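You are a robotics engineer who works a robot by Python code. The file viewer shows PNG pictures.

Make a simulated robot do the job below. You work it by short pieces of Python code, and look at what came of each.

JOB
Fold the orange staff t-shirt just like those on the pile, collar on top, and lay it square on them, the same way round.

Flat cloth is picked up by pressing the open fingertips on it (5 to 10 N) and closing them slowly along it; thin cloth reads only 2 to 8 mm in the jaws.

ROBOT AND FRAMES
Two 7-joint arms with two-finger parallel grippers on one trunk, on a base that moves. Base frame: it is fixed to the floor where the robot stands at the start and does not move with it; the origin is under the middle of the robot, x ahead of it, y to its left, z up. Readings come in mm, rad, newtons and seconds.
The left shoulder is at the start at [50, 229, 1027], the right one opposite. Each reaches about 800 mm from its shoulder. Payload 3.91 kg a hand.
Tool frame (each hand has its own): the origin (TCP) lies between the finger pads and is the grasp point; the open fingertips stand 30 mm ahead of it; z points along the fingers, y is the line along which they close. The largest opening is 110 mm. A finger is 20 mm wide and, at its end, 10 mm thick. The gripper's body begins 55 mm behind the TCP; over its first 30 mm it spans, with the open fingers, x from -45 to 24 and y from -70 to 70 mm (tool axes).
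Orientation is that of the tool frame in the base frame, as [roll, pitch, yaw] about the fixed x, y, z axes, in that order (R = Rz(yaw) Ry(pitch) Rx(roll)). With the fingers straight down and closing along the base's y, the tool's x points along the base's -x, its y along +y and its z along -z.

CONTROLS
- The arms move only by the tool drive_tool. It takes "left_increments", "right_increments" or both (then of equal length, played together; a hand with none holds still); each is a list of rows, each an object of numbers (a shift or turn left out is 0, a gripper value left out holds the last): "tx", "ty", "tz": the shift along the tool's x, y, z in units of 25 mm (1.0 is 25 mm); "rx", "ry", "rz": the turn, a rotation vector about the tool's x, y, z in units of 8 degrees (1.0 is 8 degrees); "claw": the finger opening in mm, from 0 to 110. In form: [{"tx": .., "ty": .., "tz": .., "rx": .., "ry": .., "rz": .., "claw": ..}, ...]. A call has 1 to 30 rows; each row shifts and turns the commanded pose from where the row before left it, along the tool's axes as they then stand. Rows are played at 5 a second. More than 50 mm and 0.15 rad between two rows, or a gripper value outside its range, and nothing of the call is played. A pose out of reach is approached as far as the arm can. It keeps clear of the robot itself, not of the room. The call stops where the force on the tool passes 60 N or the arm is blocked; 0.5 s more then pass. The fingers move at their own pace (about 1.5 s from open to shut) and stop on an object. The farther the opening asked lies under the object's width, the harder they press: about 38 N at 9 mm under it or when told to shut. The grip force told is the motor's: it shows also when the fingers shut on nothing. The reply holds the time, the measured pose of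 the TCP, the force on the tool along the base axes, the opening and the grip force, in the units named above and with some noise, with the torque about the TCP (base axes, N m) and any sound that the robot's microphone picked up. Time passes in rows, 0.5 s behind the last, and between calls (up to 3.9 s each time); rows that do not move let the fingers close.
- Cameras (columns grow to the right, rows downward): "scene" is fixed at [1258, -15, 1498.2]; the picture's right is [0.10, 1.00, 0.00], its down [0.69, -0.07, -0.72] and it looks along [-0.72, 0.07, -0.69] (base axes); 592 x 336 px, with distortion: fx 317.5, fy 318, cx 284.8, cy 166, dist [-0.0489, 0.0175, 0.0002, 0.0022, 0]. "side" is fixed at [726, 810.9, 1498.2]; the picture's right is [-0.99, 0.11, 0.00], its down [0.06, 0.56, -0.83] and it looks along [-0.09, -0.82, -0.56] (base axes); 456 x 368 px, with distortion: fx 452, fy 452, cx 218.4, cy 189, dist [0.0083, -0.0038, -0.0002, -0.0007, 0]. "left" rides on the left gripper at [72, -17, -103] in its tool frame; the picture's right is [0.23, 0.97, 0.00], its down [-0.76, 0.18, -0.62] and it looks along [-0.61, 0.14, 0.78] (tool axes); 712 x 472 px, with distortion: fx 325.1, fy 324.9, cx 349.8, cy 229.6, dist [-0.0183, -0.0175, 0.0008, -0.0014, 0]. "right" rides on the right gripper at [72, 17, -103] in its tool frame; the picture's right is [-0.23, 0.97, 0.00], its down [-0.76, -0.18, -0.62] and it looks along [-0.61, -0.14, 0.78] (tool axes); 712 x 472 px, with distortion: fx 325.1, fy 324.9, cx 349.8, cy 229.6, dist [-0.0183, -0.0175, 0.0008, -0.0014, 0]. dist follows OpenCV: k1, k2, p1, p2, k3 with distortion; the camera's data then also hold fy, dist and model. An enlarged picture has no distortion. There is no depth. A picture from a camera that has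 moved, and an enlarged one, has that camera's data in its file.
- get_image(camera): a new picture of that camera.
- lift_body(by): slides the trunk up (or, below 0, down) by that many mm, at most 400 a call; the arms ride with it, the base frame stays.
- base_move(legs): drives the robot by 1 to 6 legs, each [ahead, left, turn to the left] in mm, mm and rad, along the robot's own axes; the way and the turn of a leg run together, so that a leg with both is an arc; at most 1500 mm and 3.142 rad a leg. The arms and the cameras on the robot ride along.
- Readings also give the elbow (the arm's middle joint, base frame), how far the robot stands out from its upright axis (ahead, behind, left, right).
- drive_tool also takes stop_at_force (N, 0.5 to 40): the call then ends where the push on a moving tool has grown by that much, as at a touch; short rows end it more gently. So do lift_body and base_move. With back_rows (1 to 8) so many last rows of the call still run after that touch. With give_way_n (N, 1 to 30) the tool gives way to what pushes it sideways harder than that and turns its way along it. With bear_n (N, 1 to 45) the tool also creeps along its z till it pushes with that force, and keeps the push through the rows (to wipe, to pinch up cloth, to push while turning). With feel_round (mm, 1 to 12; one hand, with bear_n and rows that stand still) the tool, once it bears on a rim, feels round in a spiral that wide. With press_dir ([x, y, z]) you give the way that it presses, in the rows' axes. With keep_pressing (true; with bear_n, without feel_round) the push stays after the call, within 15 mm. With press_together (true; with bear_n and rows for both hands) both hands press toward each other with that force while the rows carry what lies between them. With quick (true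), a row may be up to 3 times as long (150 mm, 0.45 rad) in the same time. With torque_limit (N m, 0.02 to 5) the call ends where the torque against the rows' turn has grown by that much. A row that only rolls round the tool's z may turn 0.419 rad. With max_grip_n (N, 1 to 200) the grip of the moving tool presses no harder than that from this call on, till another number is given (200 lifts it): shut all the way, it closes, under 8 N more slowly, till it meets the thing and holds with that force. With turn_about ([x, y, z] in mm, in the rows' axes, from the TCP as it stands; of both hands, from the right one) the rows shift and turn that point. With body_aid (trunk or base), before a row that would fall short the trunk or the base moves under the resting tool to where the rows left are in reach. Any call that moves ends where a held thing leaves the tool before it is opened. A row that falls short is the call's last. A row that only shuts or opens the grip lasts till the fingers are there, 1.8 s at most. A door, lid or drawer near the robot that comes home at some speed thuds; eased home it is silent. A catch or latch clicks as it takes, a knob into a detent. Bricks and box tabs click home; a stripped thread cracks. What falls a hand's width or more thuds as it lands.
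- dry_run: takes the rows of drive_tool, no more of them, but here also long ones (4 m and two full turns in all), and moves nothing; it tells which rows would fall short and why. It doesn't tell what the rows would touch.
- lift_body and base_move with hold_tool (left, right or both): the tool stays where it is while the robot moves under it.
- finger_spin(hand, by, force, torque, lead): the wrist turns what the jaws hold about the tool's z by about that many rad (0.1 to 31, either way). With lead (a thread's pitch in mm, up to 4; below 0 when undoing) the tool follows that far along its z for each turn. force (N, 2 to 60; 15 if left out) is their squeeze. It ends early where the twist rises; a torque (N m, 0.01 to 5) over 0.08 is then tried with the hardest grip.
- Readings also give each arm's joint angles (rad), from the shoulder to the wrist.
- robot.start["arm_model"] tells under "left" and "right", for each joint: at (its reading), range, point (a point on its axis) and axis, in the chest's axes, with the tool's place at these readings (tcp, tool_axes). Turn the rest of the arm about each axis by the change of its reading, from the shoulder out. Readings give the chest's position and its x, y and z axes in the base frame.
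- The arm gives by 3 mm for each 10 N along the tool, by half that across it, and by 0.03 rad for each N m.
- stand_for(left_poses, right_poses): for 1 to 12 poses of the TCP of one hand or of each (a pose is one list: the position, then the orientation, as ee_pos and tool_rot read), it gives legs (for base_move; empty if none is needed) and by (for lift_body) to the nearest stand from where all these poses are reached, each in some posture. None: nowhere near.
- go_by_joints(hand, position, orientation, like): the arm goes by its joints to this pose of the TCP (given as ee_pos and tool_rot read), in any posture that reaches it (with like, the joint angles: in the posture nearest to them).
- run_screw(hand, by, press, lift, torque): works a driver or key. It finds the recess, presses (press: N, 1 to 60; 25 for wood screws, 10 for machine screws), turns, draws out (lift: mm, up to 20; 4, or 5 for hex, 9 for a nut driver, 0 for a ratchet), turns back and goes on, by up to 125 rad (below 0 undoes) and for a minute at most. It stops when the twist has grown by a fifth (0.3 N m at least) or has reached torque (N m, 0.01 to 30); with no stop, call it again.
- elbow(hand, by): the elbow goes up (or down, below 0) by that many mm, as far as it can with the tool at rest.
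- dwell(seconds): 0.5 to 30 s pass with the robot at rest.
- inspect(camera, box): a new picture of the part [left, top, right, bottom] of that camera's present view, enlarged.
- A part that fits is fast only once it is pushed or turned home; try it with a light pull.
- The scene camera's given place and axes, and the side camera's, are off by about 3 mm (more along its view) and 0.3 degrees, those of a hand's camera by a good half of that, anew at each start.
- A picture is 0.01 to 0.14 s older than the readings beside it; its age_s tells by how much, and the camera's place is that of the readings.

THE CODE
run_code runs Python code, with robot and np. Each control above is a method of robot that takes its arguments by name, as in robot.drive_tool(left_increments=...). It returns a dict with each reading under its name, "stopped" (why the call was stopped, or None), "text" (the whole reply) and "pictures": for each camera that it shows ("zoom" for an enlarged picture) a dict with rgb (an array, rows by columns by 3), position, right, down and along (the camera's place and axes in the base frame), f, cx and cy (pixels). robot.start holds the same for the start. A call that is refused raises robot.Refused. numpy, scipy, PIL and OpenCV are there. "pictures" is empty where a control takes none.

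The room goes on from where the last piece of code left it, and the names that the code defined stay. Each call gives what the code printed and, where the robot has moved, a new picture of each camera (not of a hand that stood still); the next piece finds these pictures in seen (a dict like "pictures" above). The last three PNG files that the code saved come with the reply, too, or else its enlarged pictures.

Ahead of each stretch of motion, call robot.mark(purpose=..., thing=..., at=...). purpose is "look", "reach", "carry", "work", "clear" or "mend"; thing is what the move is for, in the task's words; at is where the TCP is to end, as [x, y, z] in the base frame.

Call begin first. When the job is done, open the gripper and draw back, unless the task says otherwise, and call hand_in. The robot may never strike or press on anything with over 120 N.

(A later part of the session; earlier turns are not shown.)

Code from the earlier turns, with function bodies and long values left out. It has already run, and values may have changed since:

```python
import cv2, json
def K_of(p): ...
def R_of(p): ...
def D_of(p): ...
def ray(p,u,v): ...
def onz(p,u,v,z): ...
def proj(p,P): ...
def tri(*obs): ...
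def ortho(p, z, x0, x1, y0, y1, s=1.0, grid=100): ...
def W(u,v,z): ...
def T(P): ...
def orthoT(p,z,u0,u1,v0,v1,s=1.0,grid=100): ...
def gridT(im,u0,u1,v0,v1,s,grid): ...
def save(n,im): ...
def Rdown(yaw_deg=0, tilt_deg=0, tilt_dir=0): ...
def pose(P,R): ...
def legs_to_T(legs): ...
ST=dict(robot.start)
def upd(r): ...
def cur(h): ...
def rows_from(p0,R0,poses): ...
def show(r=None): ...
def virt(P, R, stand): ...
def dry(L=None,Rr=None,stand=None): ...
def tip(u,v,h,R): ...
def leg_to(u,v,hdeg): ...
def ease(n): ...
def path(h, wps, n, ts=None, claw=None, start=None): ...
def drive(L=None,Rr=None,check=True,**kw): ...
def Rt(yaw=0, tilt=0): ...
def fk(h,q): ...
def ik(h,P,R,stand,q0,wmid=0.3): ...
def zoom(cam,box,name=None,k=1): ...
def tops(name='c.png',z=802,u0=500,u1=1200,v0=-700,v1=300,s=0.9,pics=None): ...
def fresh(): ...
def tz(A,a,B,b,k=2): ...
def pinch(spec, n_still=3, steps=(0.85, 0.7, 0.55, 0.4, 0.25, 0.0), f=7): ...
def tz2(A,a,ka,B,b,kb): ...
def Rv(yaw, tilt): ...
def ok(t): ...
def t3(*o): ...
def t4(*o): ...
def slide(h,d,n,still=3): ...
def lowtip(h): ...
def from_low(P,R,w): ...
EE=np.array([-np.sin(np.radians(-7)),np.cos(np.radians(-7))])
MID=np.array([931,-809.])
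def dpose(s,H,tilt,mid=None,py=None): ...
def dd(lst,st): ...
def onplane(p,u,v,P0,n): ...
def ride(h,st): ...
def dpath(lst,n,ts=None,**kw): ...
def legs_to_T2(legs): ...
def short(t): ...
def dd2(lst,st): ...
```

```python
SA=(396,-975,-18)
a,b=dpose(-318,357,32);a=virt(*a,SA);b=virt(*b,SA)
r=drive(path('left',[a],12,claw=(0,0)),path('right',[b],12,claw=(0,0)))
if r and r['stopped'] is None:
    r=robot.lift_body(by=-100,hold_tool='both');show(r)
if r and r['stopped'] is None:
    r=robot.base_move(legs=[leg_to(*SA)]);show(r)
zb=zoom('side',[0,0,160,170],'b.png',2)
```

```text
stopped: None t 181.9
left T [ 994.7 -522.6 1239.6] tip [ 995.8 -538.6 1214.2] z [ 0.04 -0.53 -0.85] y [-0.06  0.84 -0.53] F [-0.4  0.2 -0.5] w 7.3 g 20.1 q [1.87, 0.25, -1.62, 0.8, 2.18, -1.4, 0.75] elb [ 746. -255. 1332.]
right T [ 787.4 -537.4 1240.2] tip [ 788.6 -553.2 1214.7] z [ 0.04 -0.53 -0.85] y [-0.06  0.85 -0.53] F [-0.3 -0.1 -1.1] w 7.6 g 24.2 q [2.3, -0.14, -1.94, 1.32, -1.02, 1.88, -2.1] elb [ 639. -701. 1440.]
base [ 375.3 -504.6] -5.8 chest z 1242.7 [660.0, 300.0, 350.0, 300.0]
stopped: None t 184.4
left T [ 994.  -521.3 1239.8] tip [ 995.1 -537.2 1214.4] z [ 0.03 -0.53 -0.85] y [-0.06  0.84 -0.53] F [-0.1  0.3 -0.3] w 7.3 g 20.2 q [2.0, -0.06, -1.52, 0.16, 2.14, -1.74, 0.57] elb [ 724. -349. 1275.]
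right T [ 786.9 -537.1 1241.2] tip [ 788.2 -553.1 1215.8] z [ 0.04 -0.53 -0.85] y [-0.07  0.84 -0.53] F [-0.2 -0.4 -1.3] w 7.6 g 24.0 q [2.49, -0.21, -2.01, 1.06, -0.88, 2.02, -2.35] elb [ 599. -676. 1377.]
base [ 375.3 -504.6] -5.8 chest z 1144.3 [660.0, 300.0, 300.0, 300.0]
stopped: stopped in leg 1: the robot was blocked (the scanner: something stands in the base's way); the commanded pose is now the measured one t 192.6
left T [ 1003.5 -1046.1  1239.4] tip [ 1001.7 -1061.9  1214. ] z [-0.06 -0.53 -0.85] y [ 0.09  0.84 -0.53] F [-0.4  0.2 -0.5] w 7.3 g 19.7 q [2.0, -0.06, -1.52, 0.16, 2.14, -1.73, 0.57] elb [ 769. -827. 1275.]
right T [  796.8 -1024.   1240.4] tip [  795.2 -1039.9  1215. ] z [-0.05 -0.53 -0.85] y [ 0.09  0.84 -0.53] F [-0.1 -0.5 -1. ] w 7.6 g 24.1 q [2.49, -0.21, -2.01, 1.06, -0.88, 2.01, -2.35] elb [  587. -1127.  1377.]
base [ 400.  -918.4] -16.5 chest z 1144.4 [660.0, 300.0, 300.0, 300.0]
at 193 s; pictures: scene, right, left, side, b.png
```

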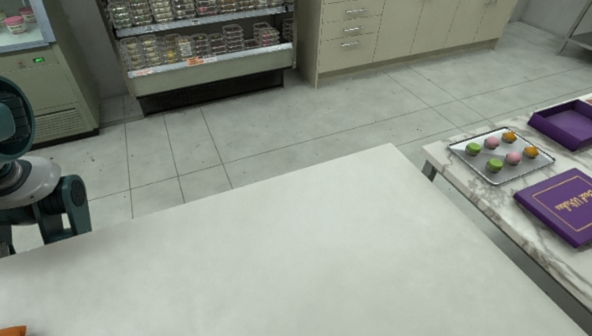

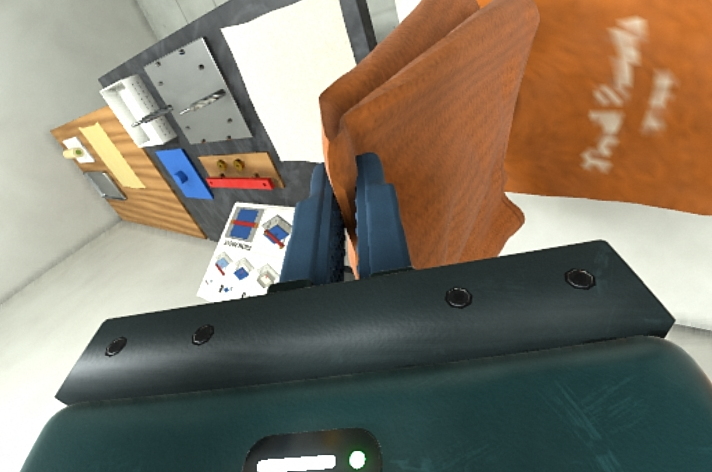

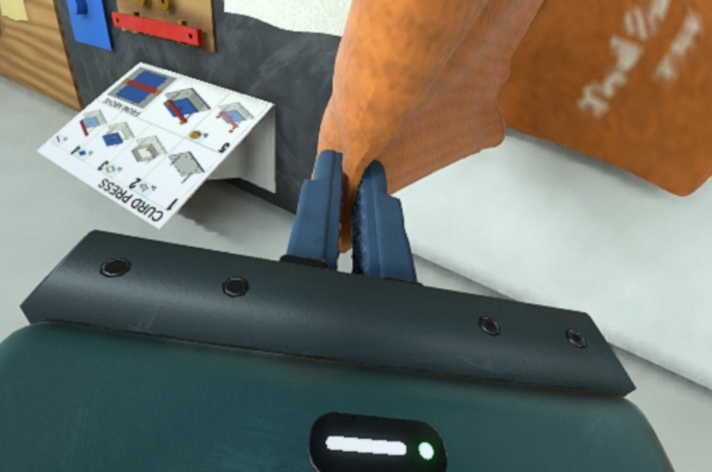

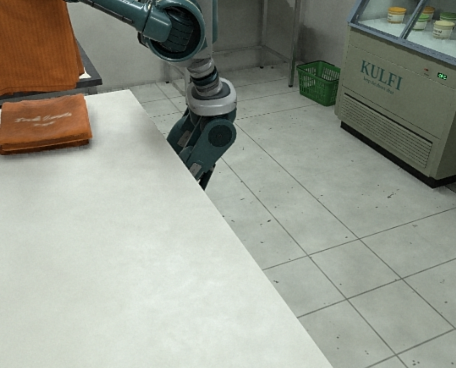

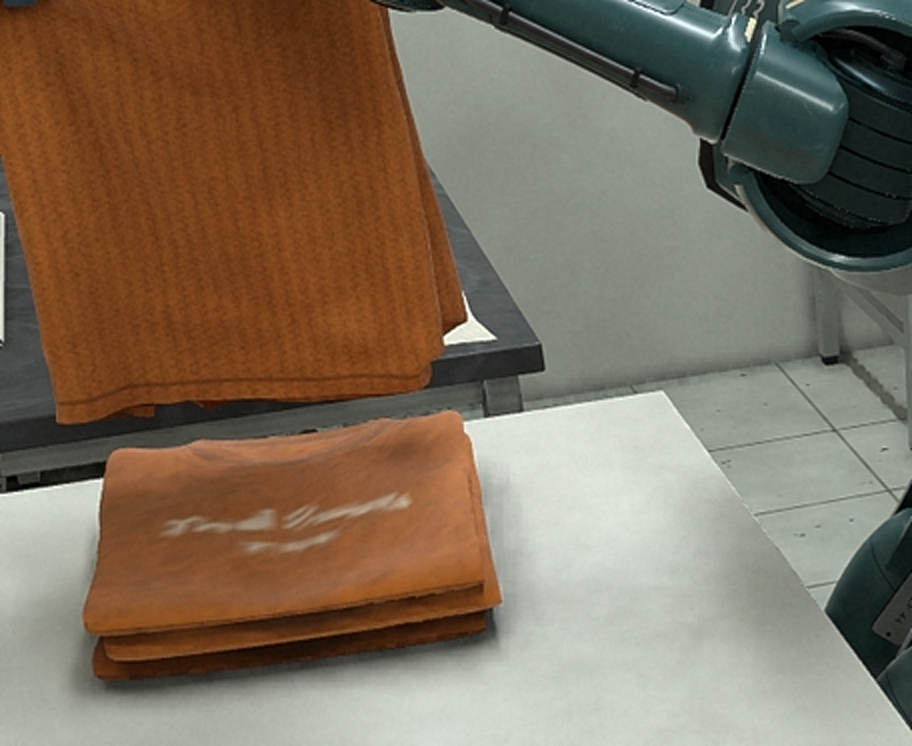

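```python
show()
HL=robot.get_image(camera='left')['pictures']['left'];HR=robot.get_image(camera='right')['pictures']['right']
zb=zoom('side',[0,0,160,170],'b.png',2)
zl=zoom('left',[400,0,712,208],'a.png',1.5);zr=zoom('right',[400,0,712,250],'c.png',1.5)
print('far hem',t4((HL,503,143,1),(HR,522,222,1),(zb,62,420,2)))
print('near hem',t4((HR,528,6,1),(zb,428,385,2)))
for lst in ([(-260,350,34)],[(-275,345,40)],[(-290,335,42)],[(-270,320,36)],[(-290,315,42)],[(-200,260,30),(-170,225,28)]):
    print(lst,dd2(lst,None))
```

```text
left T [ 1003.5 -1046.1  1239.4] tip [ 1001.7 -1061.9  1214. ] z [-0.06 -0.53 -0.85] y [ 0.09  0.84 -0.53] F [-0.4  0.2 -0.5] w 7.3 g 19.7 q [2.0, -0.06, -1.52, 0.16, 2.14, -1.73, 0.57] elb [ 769. -827. 1275.]
right T [  796.8 -1024.   1240.4] tip [  795.2 -1039.9  1215. ] z [-0.05 -0.53 -0.85] y [ 0.09  0.84 -0.53] F [-0.1 -0.5 -1. ] w 7.6 g 24.1 q [2.49, -0.21, -2.01, 1.06, -0.88, 2.01, -2.35] elb [  587. -1127.  1377.]
base [ 400.  -918.4] -16.5 chest z 1144.4 [660.0, 300.0, 300.0, 300.0]
far hem (array([ 1050.3, -1024.6,   916.7]), [5.6, 2.5, 4.2])
near hem (array([  787.8, -1015.7,   905.8]), [0.7, 0.7])
[(-260, 350, 34)] left row 1  the arm is stretched
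[(-275, 345, 40)] OK
[(-290, 335, 42)] OK
[(-270, 320, 36)] OK
[(-290, 315, 42)] OK
[(-200, 260, 30), (-170, 225, 28)] right row 2  the arm would meet the robot
at 200 s; pictures: scene, side, b.png, a.png, c.png
```

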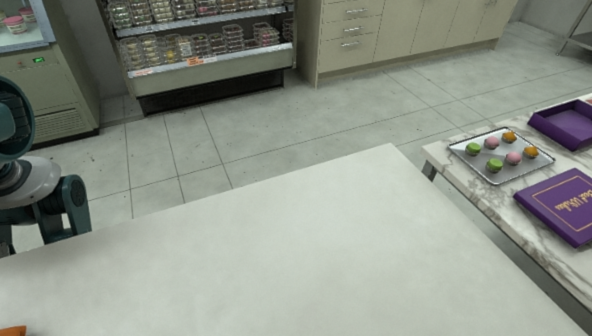

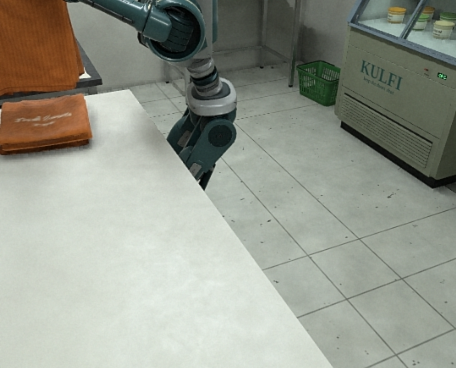

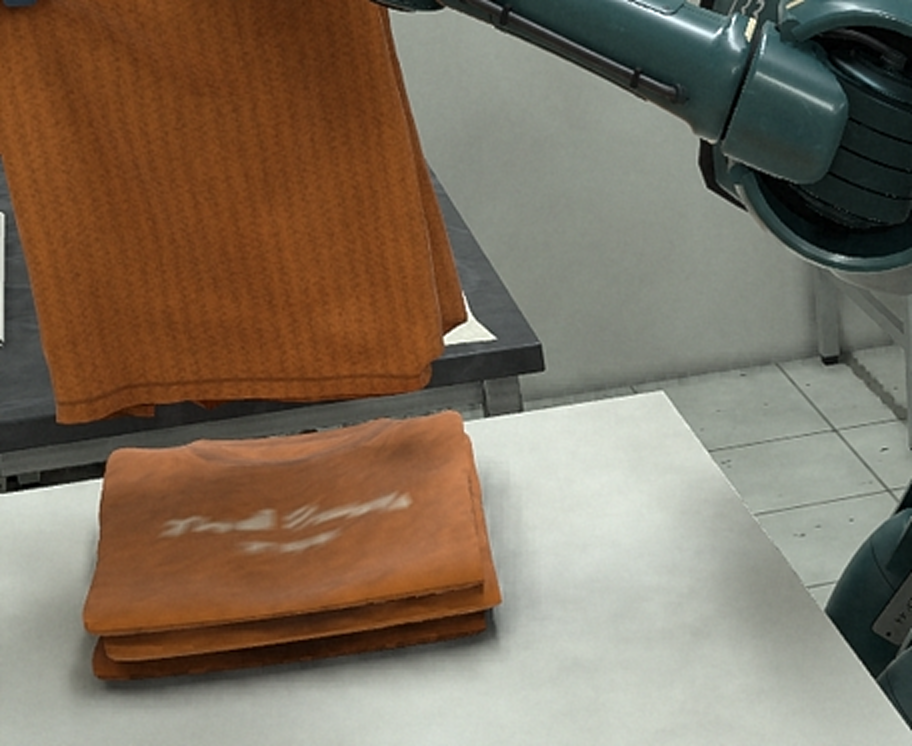

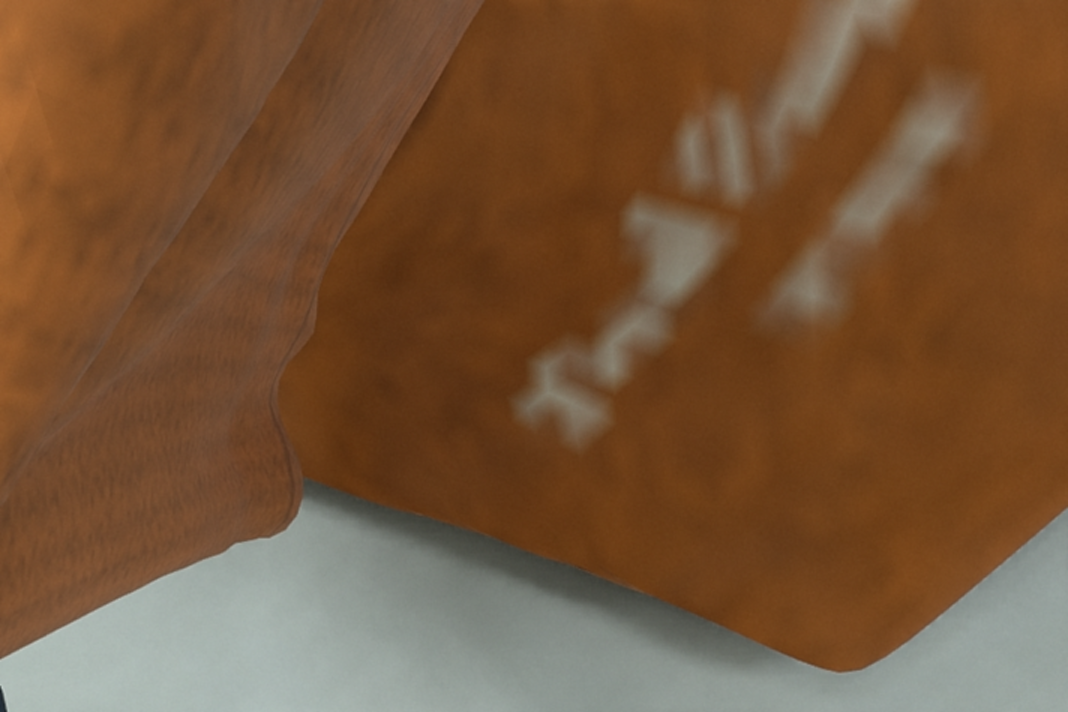

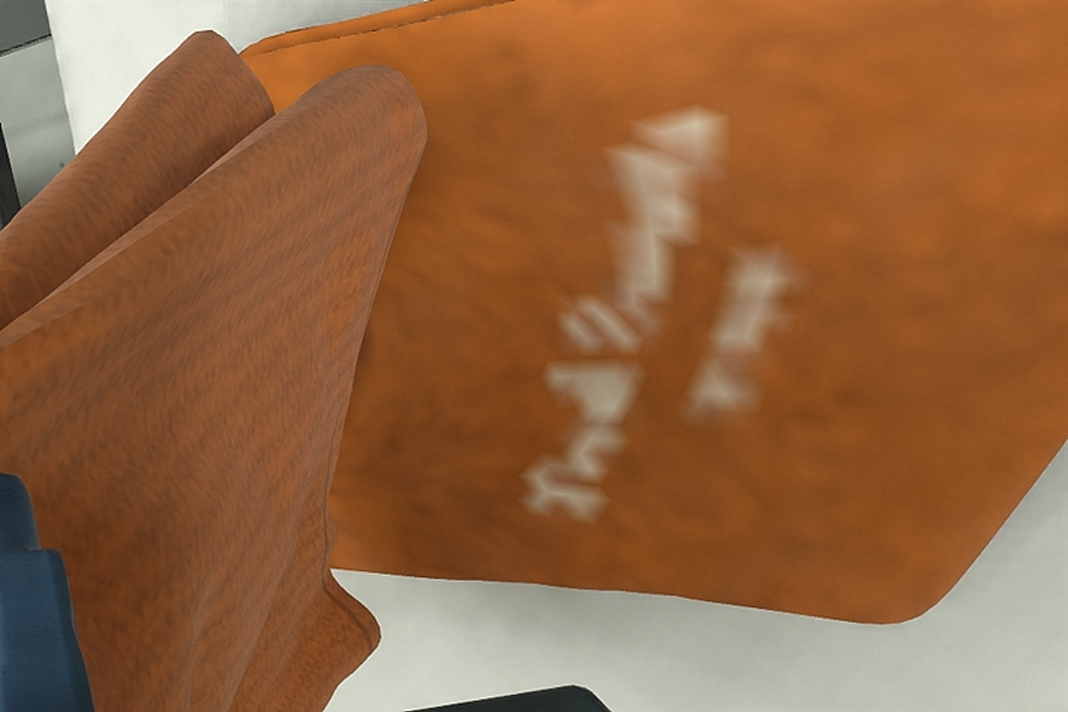

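```python
show()
F=fresh()
save('a.png',cv2.resize(F['scene']['rgb'],None,fx=2,fy=2,interpolation=cv2.INTER_CUBIC))
z=zoom('side',[0,0,160,170],'b.png')
z2=zoom('scene',[0,0,200,200],'c.png')
print(ST['time_s'],ST['trunk travel left (down, up)'])
```

```text
left T [ 1003.5 -1046.1  1239.4] tip [ 1001.7 -1061.9  1214. ] z [-0.06 -0.53 -0.85] y [ 0.09  0.84 -0.53] F [-0.4  0.2 -0.5] w 7.3 g 19.7 q [2.0, -0.06, -1.52, 0.16, 2.14, -1.73, 0.57] elb [ 769. -827. 1275.]
right T [  796.8 -1024.   1240.4] tip [  795.2 -1039.9  1215. ] z [-0.05 -0.53 -0.85] y [ 0.09  0.84 -0.53] F [-0.1 -0.5 -1. ] w 7.6 g 24.1 q [2.49, -0.21, -2.01, 1.06, -0.88, 2.01, -2.35] elb [  587. -1127.  1377.]
base [ 400.  -918.4] -16.5 chest z 1144.4 [660.0, 300.0, 300.0, 300.0]
192.6 [-364.0, 139.0]
at 204 s; pictures: a.png, b.png, c.png
```

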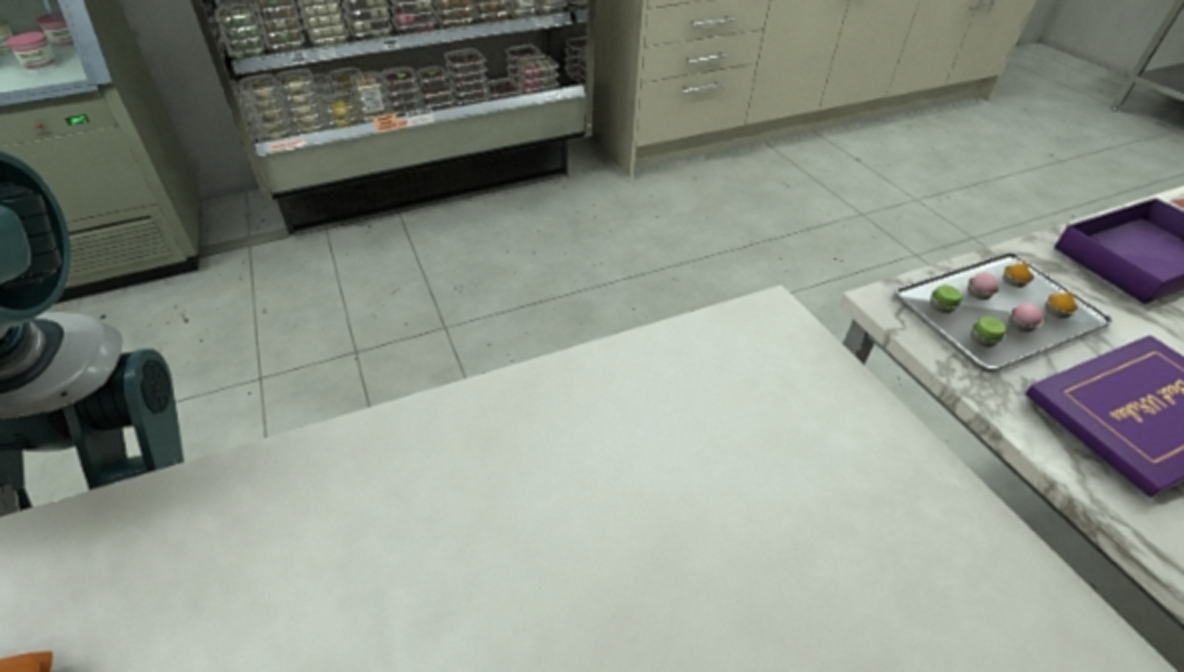

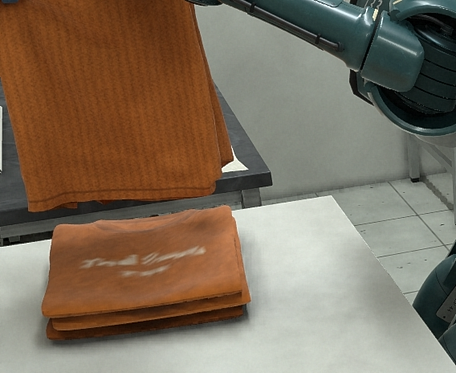

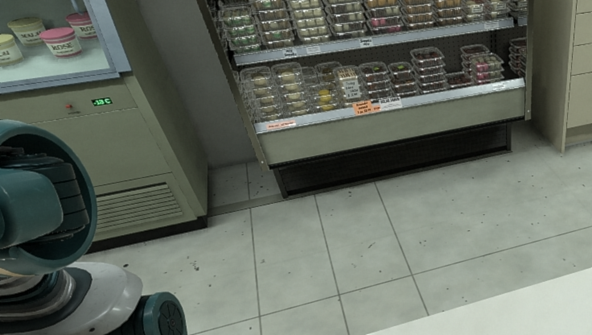

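```python
pl=robot.get_image(camera='left')['pictures']['left'];pr=robot.get_image(camera='right')['pictures']['right']
save('a.png',pl['rgb']);save('b.png',pr['rgb']);save('c.png',cv2.resize(F['side']['rgb'],None,fx=2,fy=2,interpolation=cv2.INTER_CUBIC))
for lst in ([(-275,345,40),(-295,325,42)],[(-275,345,40),(-290,320,42),(-270,305,38),(-230,285,33),(-200,255,30)],[(-275,345,40),(-300,318,44)]):
    print(lst,dd2(lst,None))
```

```text
[(-275, 345, 40), (-295, 325, 42)] OK
[(-275, 345, 40), (-290, 320, 42), (-270, 305, 38), (-230, 285, 33), (-200, 255, 30)] OK
[(-275, 345, 40), (-300, 318, 44)] OK
at 204 s; pictures: scene, side, a.png, b.png, c.png
```

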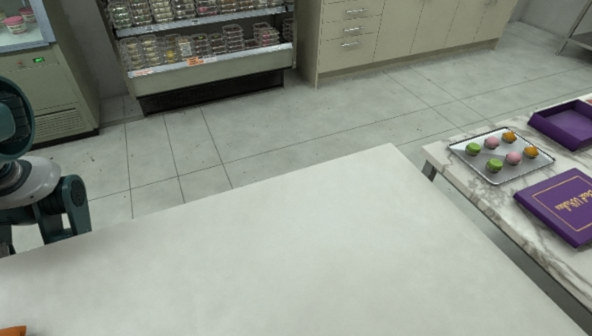

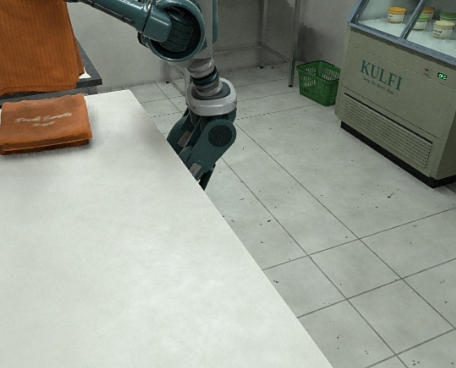

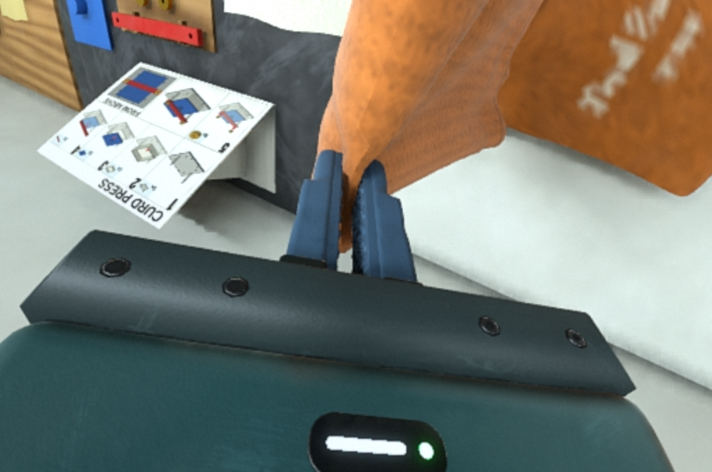

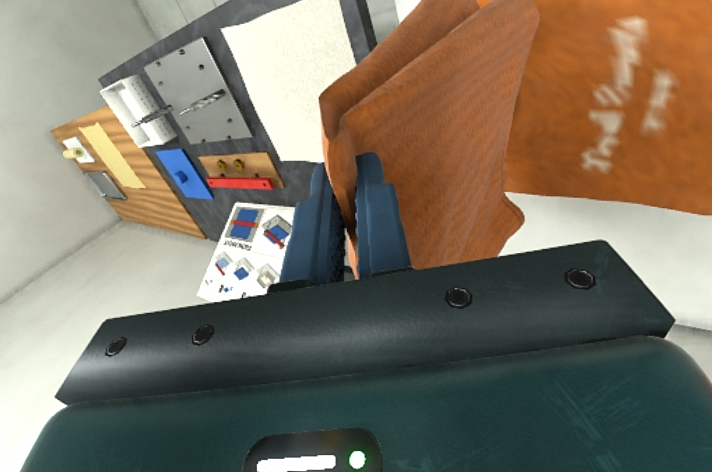

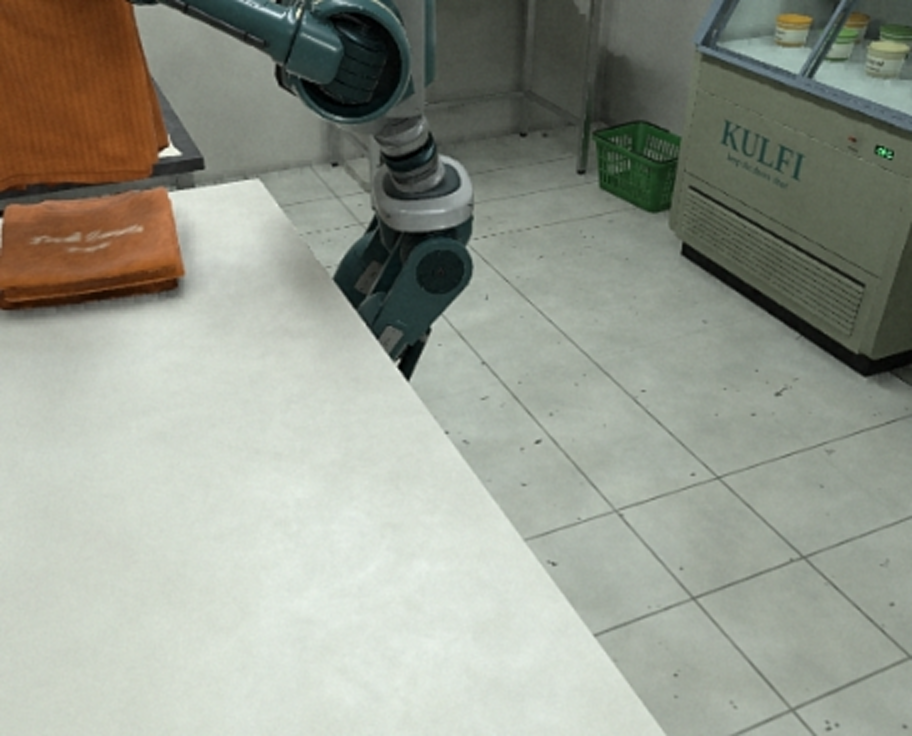

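```python
for s in (-310,-325,-340):
    for tl in (46,50,54,58):
        print(s,tl,dd2([(-280,345,42),(s,322,tl),(s,305,tl)],None))
```

```text
-310 46 OK
-310 50 OK
-310 54 OK
-310 58 OK
-325 46 OK
-325 50 OK
-325 54 OK
-325 58 OK
-340 46 OK
-340 50 OK
-340 54 OK
-340 58 OK
at 204 s; pictures: scene, side
```

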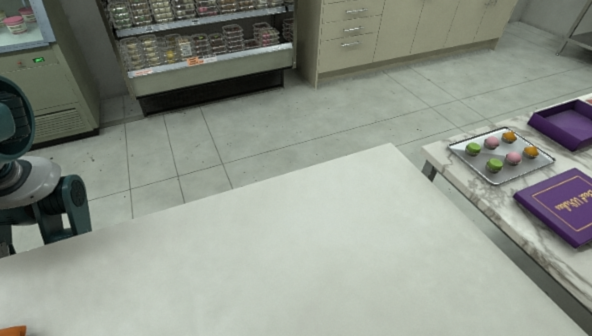

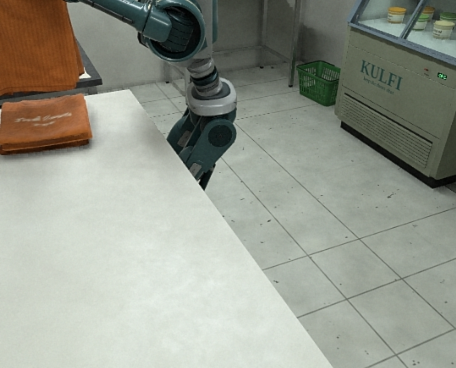

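```python
fin=dpose(0,20,50)
robot.mark(purpose='carry',thing='orange staff t-shirt',at=[float(x) for x in fin[1][0]])
L,Rr=dpath([(-285,347,42),(-322,328,48)],9)
r=drive(L,Rr)
z=zoom('side',[0,0,160,170],None)
save('a.png',cv2.resize(z['rgb'],None,fx=2,fy=2,interpolation=cv2.INTER_CUBIC))
Z1=z
```

```text
stopped: None t 206.1
left T [  997.5 -1120.   1205.8] tip [  994.5 -1142.1  1185.7] z [-0.1  -0.74 -0.67] y [ 0.09  0.66 -0.74] F [-0.2  0.1 -0.7] w 7.3 g 19.7 q [1.86, 0.04, -1.4, 0.48, 2.21, -1.39, 0.66] elb [ 795. -803. 1235.]
right T [  792.2 -1092.1  1206.5] tip [  789.1 -1114.2  1186.4] z [-0.1  -0.73 -0.67] y [ 0.09  0.66 -0.74] F [-0.1 -0.2 -1.3] w 7.3 g 23.7 q [2.52, -0.17, -2.2, 1.3, -0.98, 1.97, -2.35] elb [  580. -1138.  1384.]
base [ 400.  -918.4] -16.4 chest z 1144.4 [670.0, 300.0, 300.0, 300.0]
at 206 s; pictures: scene, right, left, side, a.png
```

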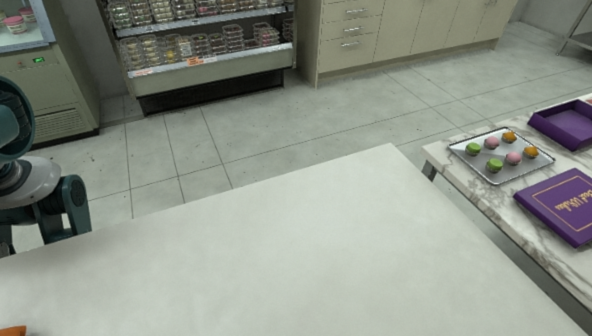

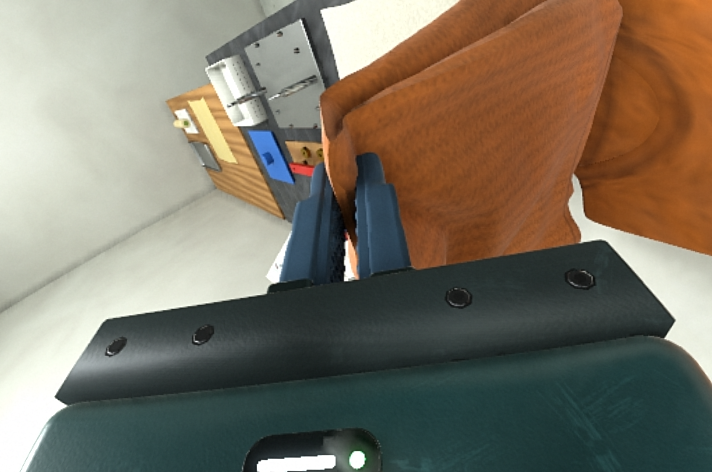

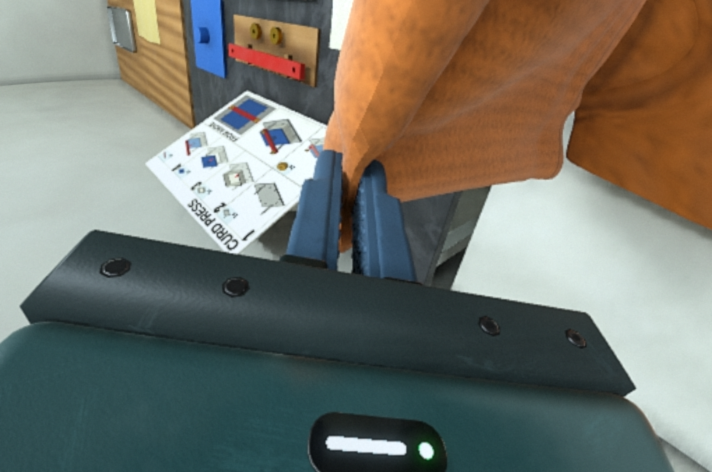

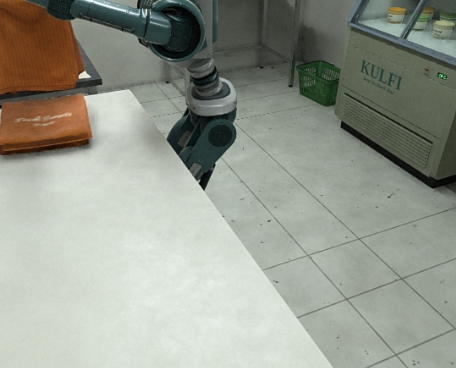

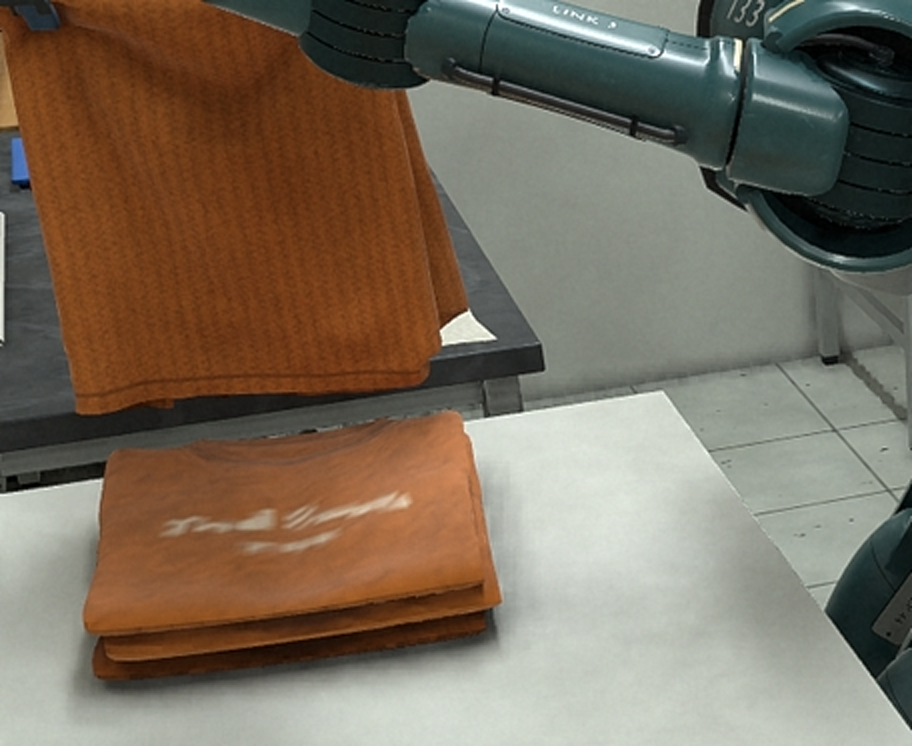

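```python
S=dict(seen)
print('far',t4((Z1,77,412,2),(S['left'],562,174,1)),t4((Z1,77,412,2),(S['right'],580,238,1)))
print('near',t4((Z1,428,380,2),(S['right'],620,6,1)))
print('pile FC',t4((Z1,110,452,2),(S['left'],568,157,1)),t4((Z1,110,452,2),(S['right'],586,218,1)))
print(EE)
def sw(P):
    d=np.array(P[:2])-MID;return (d@EE).round(1),(d@np.array([EE[1],-EE[0]])).round(1)
for n,P in dict(NF=(796,-784),FF=(1070,-815),FC=(1033,-1128),NC=(759,-1090)).items():print(n,sw(P))
```

```text
far (array([ 1043.9, -1115.2,   886.9]), [5.5, 5.5]) (array([ 1047.1, -1121.4,   883.5]), [3.6, 3.6])
near (array([  782.7, -1094.6,   881.1]), [2.2, 2.2])
pile FC (array([ 1031.3, -1124.2,   847.5]), [3.2, 3.2]) (array([ 1035. , -1125.6,   848.1]), [0.6, 0.6])
[0.12186934 0.99254615]
NF (np.float64(8.4), np.float64(-137.0))
FF (np.float64(11.0), np.float64(138.7))
FC (np.float64(-304.2), np.float64(140.1))
NC (np.float64(-299.9), np.float64(-136.5))
at 206 s; pictures: none, as the robot has not moved
```

```python
for px in [(468,312),(440,330),(408,95),(396,95),(165,407),(5,30),(77,412)]:
    for v in (-1100,-1130,-1160,-1190):
        o=Z1['position'];d=np.array(Z1['along'])+np.array(Z1['right'])*(px[0]/2-Z1['cx'])/Z1['f']+np.array(Z1['down'])*(px[1]/2-Z1['cy'])/Z1['f']
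        o=T(np.array(o));d=T(d);P=o+d*(v-o[1])/d[1]
        print(px,P.round(0),sw(P))
zr=zoom('right',[300,0,712,270],'a.png');zl=zoom('left',[300,0,712,270],'b.png')
```

```text
(468, 312) [  738. -1100.   931.] (np.float64(-312.3), np.float64(-155.6))
(468, 312) [  735. -1130.   921.] (np.float64(-342.5), np.float64(-155.4))
(468, 312) [  732. -1160.   911.] (np.float64(-372.7), np.float64(-155.2))
(468, 312) [  728. -1190.   900.] (np.float64(-402.9), np.float64(-155.0))
(440, 330) [  763. -1100.   919.] (np.float64(-309.3), np.float64(-131.0))
(440, 330) [  760. -1130.   909.] (np.float64(-339.4), np.float64(-130.4))
(440, 330) [  757. -1160.   898.] (np.float64(-369.6), np.float64(-129.7))
(440, 330) [  754. -1190.   888.] (np.float64(-399.7), np.float64(-129.1))
(408, 95) [  756. -1100.  1107.] (np.float64(-310.2), np.float64(-138.4))
(408, 95) [  753. -1130.  1100.] (np.float64(-340.3), np.float64(-137.9))
(408, 95) [  750. -1160.  1092.] (np.float64(-370.5), np.float64(-137.4))
(408, 95) [  746. -1190.  1085.] (np.float64(-400.7), np.float64(-136.9))
(396, 95) [  765. -1100.  1107.] (np.float64(-309.1), np.float64(-129.5))
(396, 95) [  762. -1130.  1100.] (np.float64(-339.2), np.float64(-128.9))
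(396, 95) [  759. -1160.  1093.] (np.float64(-369.4), np.float64(-128.2))
(396, 95) [  756. -1190.  1086.] (np.float64(-399.5), np.float64(-127.5))
(165, 407) [  985. -1100.   888.] (np.float64(-282.3), np.float64(88.6))
(165, 407) [  985. -1130.   877.] (np.float64(-312.0), np.float64(93.2))
(165, 407) [  986. -1160.   866.] (np.float64(-341.6), np.float64(97.8))
(165, 407) [  987. -1190.   855.] (np.float64(-371.3), np.float64(102.4))
(5, 30) [ 1023. -1100.  1177.] (np.float64(-277.6), np.float64(127.1))
(5, 30) [ 1025. -1130.  1172.] (np.float64(-307.2), np.float64(132.4))
(5, 30) [ 1027. -1160.  1166.] (np.float64(-336.7), np.float64(137.7))
(5, 30) [ 1028. -1190.  1160.] (np.float64(-366.3), np.float64(143.0))
(77, 412) [ 1048. -1100.   894.] (np.float64(-274.5), np.float64(151.8))
(77, 412) [ 1050. -1130.   883.] (np.float64(-304.1), np.float64(157.5))
(77, 412) [ 1052. -1160.   872.] (np.float64(-333.6), np.float64(163.3))
(77, 412) [ 1055. -1190.   861.] (np.float64(-363.1), np.float64(169.0))
at 208 s; pictures: a.png, b.png
```

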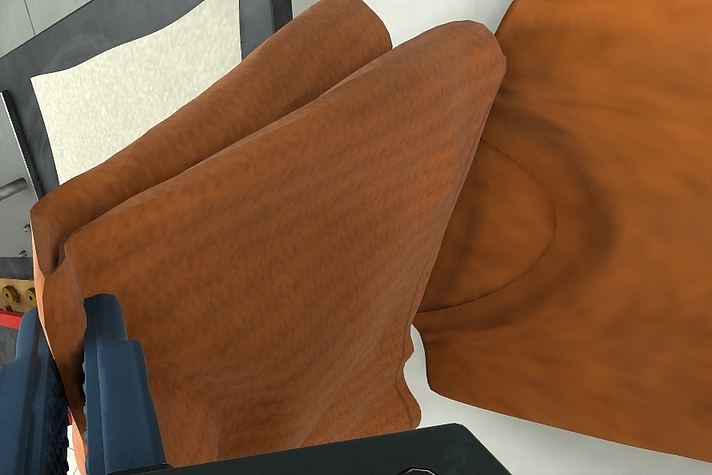

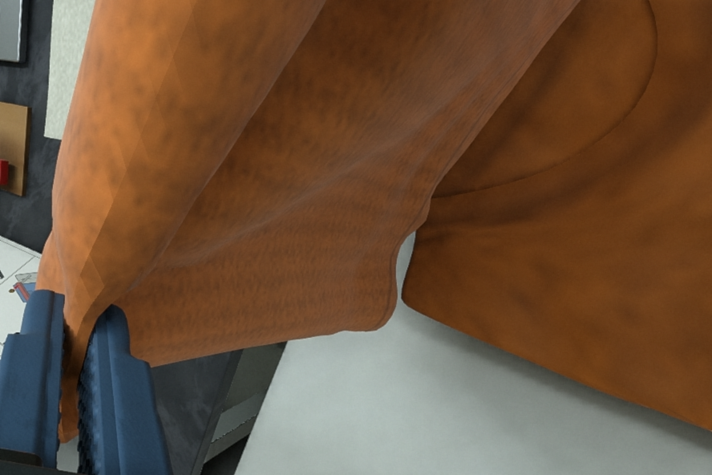

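```python
def o2(lst,st):
    t=dd2(lst,st);return t if t=='OK' else t[:70]
print('A',o2([(-338,300,49),(-336,278,48),(-300,270,45),(-250,255,38),(-205,228,32)],None))
for e in [(-205,228,36),(-205,228,32),(-190,215,28),(-180,205,24),(-170,200,20),(-160,190,15)]:
    print('A end',e,o2([(-300,270,45),(-250,255,38),e],None))
for st in [(403,-800,-14,0),(403,-780,-14,0),(403,-760,-14,0),(400,-740,-16,0)]:
    for e in [(-205,228,32),(-190,215,28),(-180,205,24)]:
        print(st,e,o2([e],st))
```

```text
A OK
A end (-205, 228, 36) right row 3  the arm would meet the robot
A end (-205, 228, 32) OK
A end (-190, 215, 28) OK
A end (-180, 205, 24) OK
A end (-170, 200, 20) OK
A end (-160, 190, 15) OK
(403, -800, -14, 0) (-205, 228, 32) left row 1  the arm is stretched
(403, -800, -14, 0) (-190, 215, 28) left row 1  the arm is stretched
(403, -800, -14, 0) (-180, 205, 24) left row 1  the arm is stretched
(403, -780, -14, 0) (-205, 228, 32) left row 1  the arm is stretched
(403, -780, -14, 0) (-190, 215, 28) left row 1  the arm is stretched
(403, -780, -14, 0) (-180, 205, 24) left row 1  the arm is stretched
(403, -760, -14, 0) (-205, 228, 32) left row 1  the arm is stretched
(403, -760, -14, 0) (-190, 215, 28) left row 1  the arm is stretched
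(403, -760, -14, 0) (-180, 205, 24) left row 1  the arm is stretched
(400, -740, -16, 0) (-205, 228, 32) left row 1  the arm is stretched
(400, -740, -16, 0) (-190, 215, 28) left row 1  joint 4 at its end (1 is at 
(400, -740, -16, 0) (-180, 205, 24) left row 1  joint 4 at its end (1 is at
at 208 s; pictures: scene, side
```

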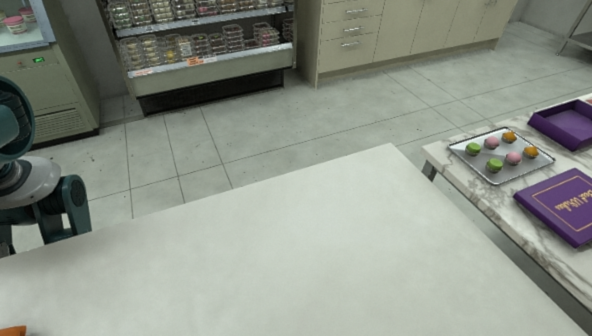

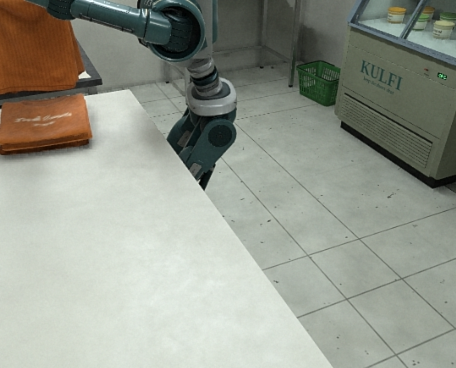

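```python
def code(t):
    if t=='OK':return ' . '
    return (' L' if 'left row' in t else '  ')+('R' if 'right row' in t else ' ')
vs=list(range(-940,-719,20))
print('v',vs)
for (u,hd) in [(400,-16),(385,-26),(415,-8)]:
    for e in [(-160,190,15),(-170,200,30),(-170,200,45)]:
        print((u,hd),e,'|'.join(code(dd2([e],(u,v,hd,0))) for v in vs))
```

```text
v [-940, -920, -900, -880, -860, -840, -820, -800, -780, -760, -740, -720]
(400, -16) (-160, 190, 15)  . | . | . | . | . | . | . | L | L | L | L | L 
(400, -16) (-170, 200, 30)   R|  R| . | . | . | . | . | . | L | L | L | L 
(400, -16) (-170, 200, 45)   R|  R|  R|  R|  R| . | . | . | . | . | . | L 
(385, -26) (-160, 190, 15)   R|  R| . | . | . | . | . | . | . | L | L | L 
(385, -26) (-170, 200, 30)   R|  R|  R|  R|  R| . | . | . | . | . | . | L 
(385, -26) (-170, 200, 45)   R|  R|  R|  R|  R|  R|  R|  R| . | . | . | . 
(415, -8) (-160, 190, 15)  . | . | . | . | . | L | L | L | L | L | L | L 
(415, -8) (-170, 200, 30)  . | . | . | . | . | . | . | L | L | L | L | L 
(415, -8) (-170, 200, 45)   R| . | . | . | . | . | . | . | . | L | L | L
at 208 s; pictures: scene, side
```

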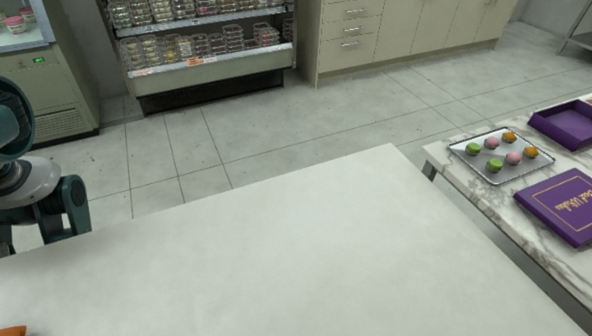

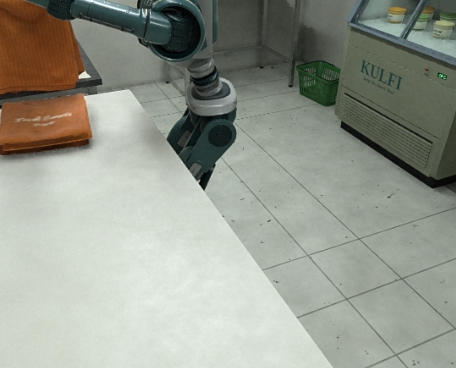

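```python
vs=list(range(-840,-519,20))
print('v',vs)
for (u,hd) in [(400,-16),(415,-8)]:
    for e in [(-75,115,28),(-75,115,40),(-30,60,45),(0,20,50),(0,20,62)]:
        print((u,hd),str(e).ljust(15),'|'.join(code(dd2([e],(u,v,hd,0))) for v in vs))
```

```text
v [-840, -820, -800, -780, -760, -740, -720, -700, -680, -660, -640, -620, -600, -580, -560, -540, -520]
(400, -16) (-75, 115, 28)   . | . | . | . | . | . | . | . | L | L | L | L | L | L | L | L | L 
(400, -16) (-75, 115, 40)    R|  R| . | . | . | . | . | . | . | L | L | L | L | L | L | L | L 
(400, -16) (-30, 60, 45)     R|  R|  R|  R|  R| . | . | . | . | . | . | L | L | L | L | L | L 
(400, -16) (0, 20, 50)       R|  R|  R|  R|  R|  R|  R|  R| . | . | . | . | L | L | L | L | L 
(400, -16) (0, 20, 62)       R|  R|  R|  R|  R|  R|  R|  R|  R|  R|  R| L | L | L | L | L | L 
(415, -8) (-75, 115, 28)   . | . | . | . | . | . | L | L | L | L | L | L | L | L | L | L | L 
(415, -8) (-75, 115, 40)   . | . | . | . | . | . | . | L | L | L | L | L | L | L | L | L | L 
(415, -8) (-30, 60, 45)     R|  R| . | . | . | . | . | . | . | L | L | L | L | L | L | L | L 
(415, -8) (0, 20, 50)       R|  R|  R|  R|  R| . | . | . | . | L | L | L | L | L | L | L | L 
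(415, -8) (0, 20, 62)       R|  R|  R|  R|  R|  R|  R| LR| L | L | L | L | L | L | L | L | L
at 208 s; pictures: scene, side
```

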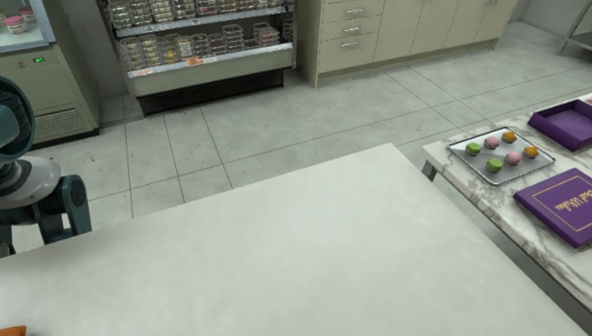

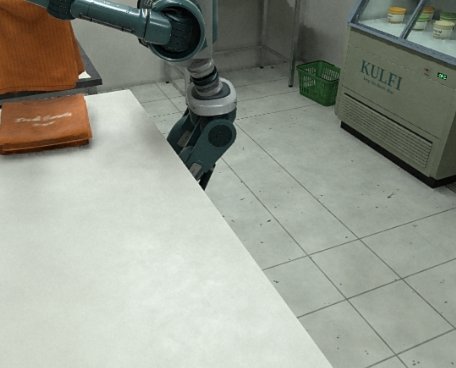

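```python
L,Rr=dpath([(-336,302,49),(-334,280,48),(-300,272,45),(-245,254,36)],15)
r=drive(L,Rr)
z=zoom('side',[0,0,160,170],None)
save('a.png',cv2.resize(z['rgb'],None,fx=2,fy=2,interpolation=cv2.INTER_CUBIC))
Z2=z
```

```text
stopped: None t 211.0
left T [ 1007.3 -1049.9  1136.2] tip [ 1004.8 -1067.3  1111.9] z [-0.08 -0.58 -0.81] y [ 0.12  0.8  -0.59] F [-0.2 -0.1 -0.1] w 7.3 g 20.3 q [1.81, 0.26, -1.52, 0.79, 2.13, -1.4, 0.71] elb [ 813. -738. 1217.]
right T [  800.6 -1020.9  1135.7] tip [  798.1 -1038.4  1111.5] z [-0.08 -0.58 -0.81] y [ 0.12  0.8  -0.59] F [-0.3 -0.5 -1.2] w 7.3 g 24.0 q [2.4, -0.26, -2.13, 1.25, -0.87, 1.82, -2.17] elb [  608. -1117.  1354.]
base [ 400.  -918.4] -16.5 chest z 1143.8 [660.0, 300.0, 350.0, 300.0]
at 211 s; pictures: scene, right, left, side, a.png
```

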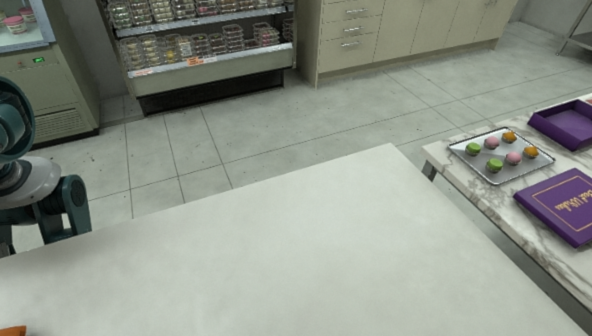

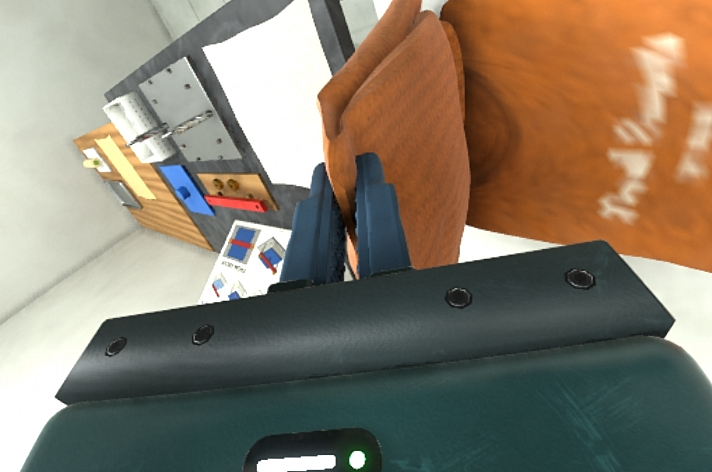

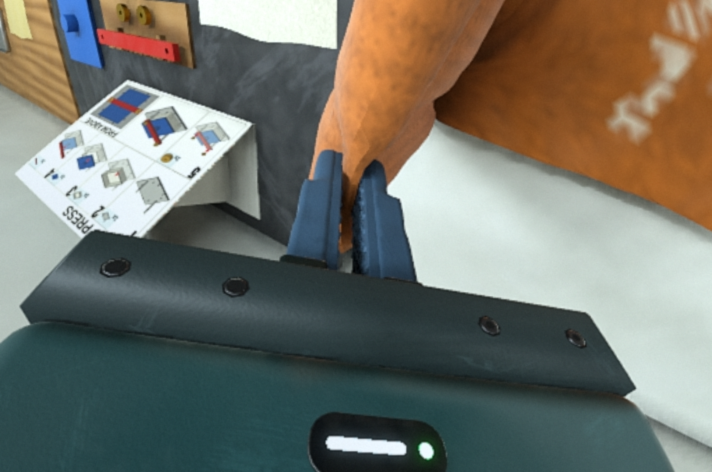

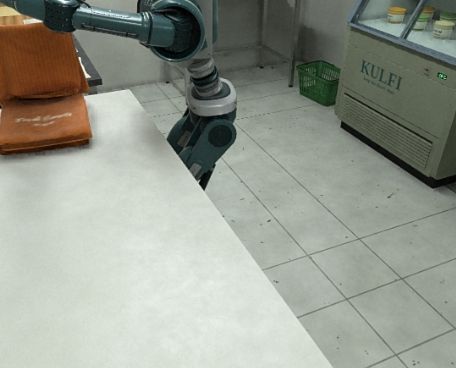

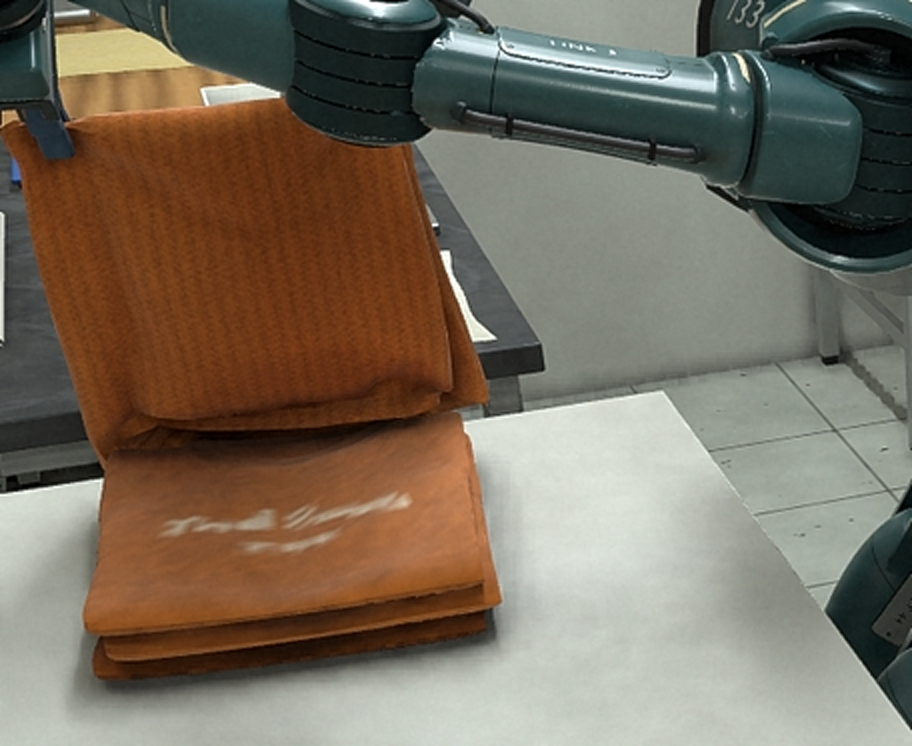

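```python
z=zoom('side',[10,72,95,122],None);save('a.png',cv2.resize(z['rgb'],None,fx=2.5,fy=2.5,interpolation=cv2.INTER_CUBIC));Z2b=z
zr=zoom('right',[300,0,600,260],'b.png',1.5);zl=zoom('left',[300,0,600,230],'c.png',1.3)
```

```text
at 212 s; pictures: a.png, b.png, c.png
```

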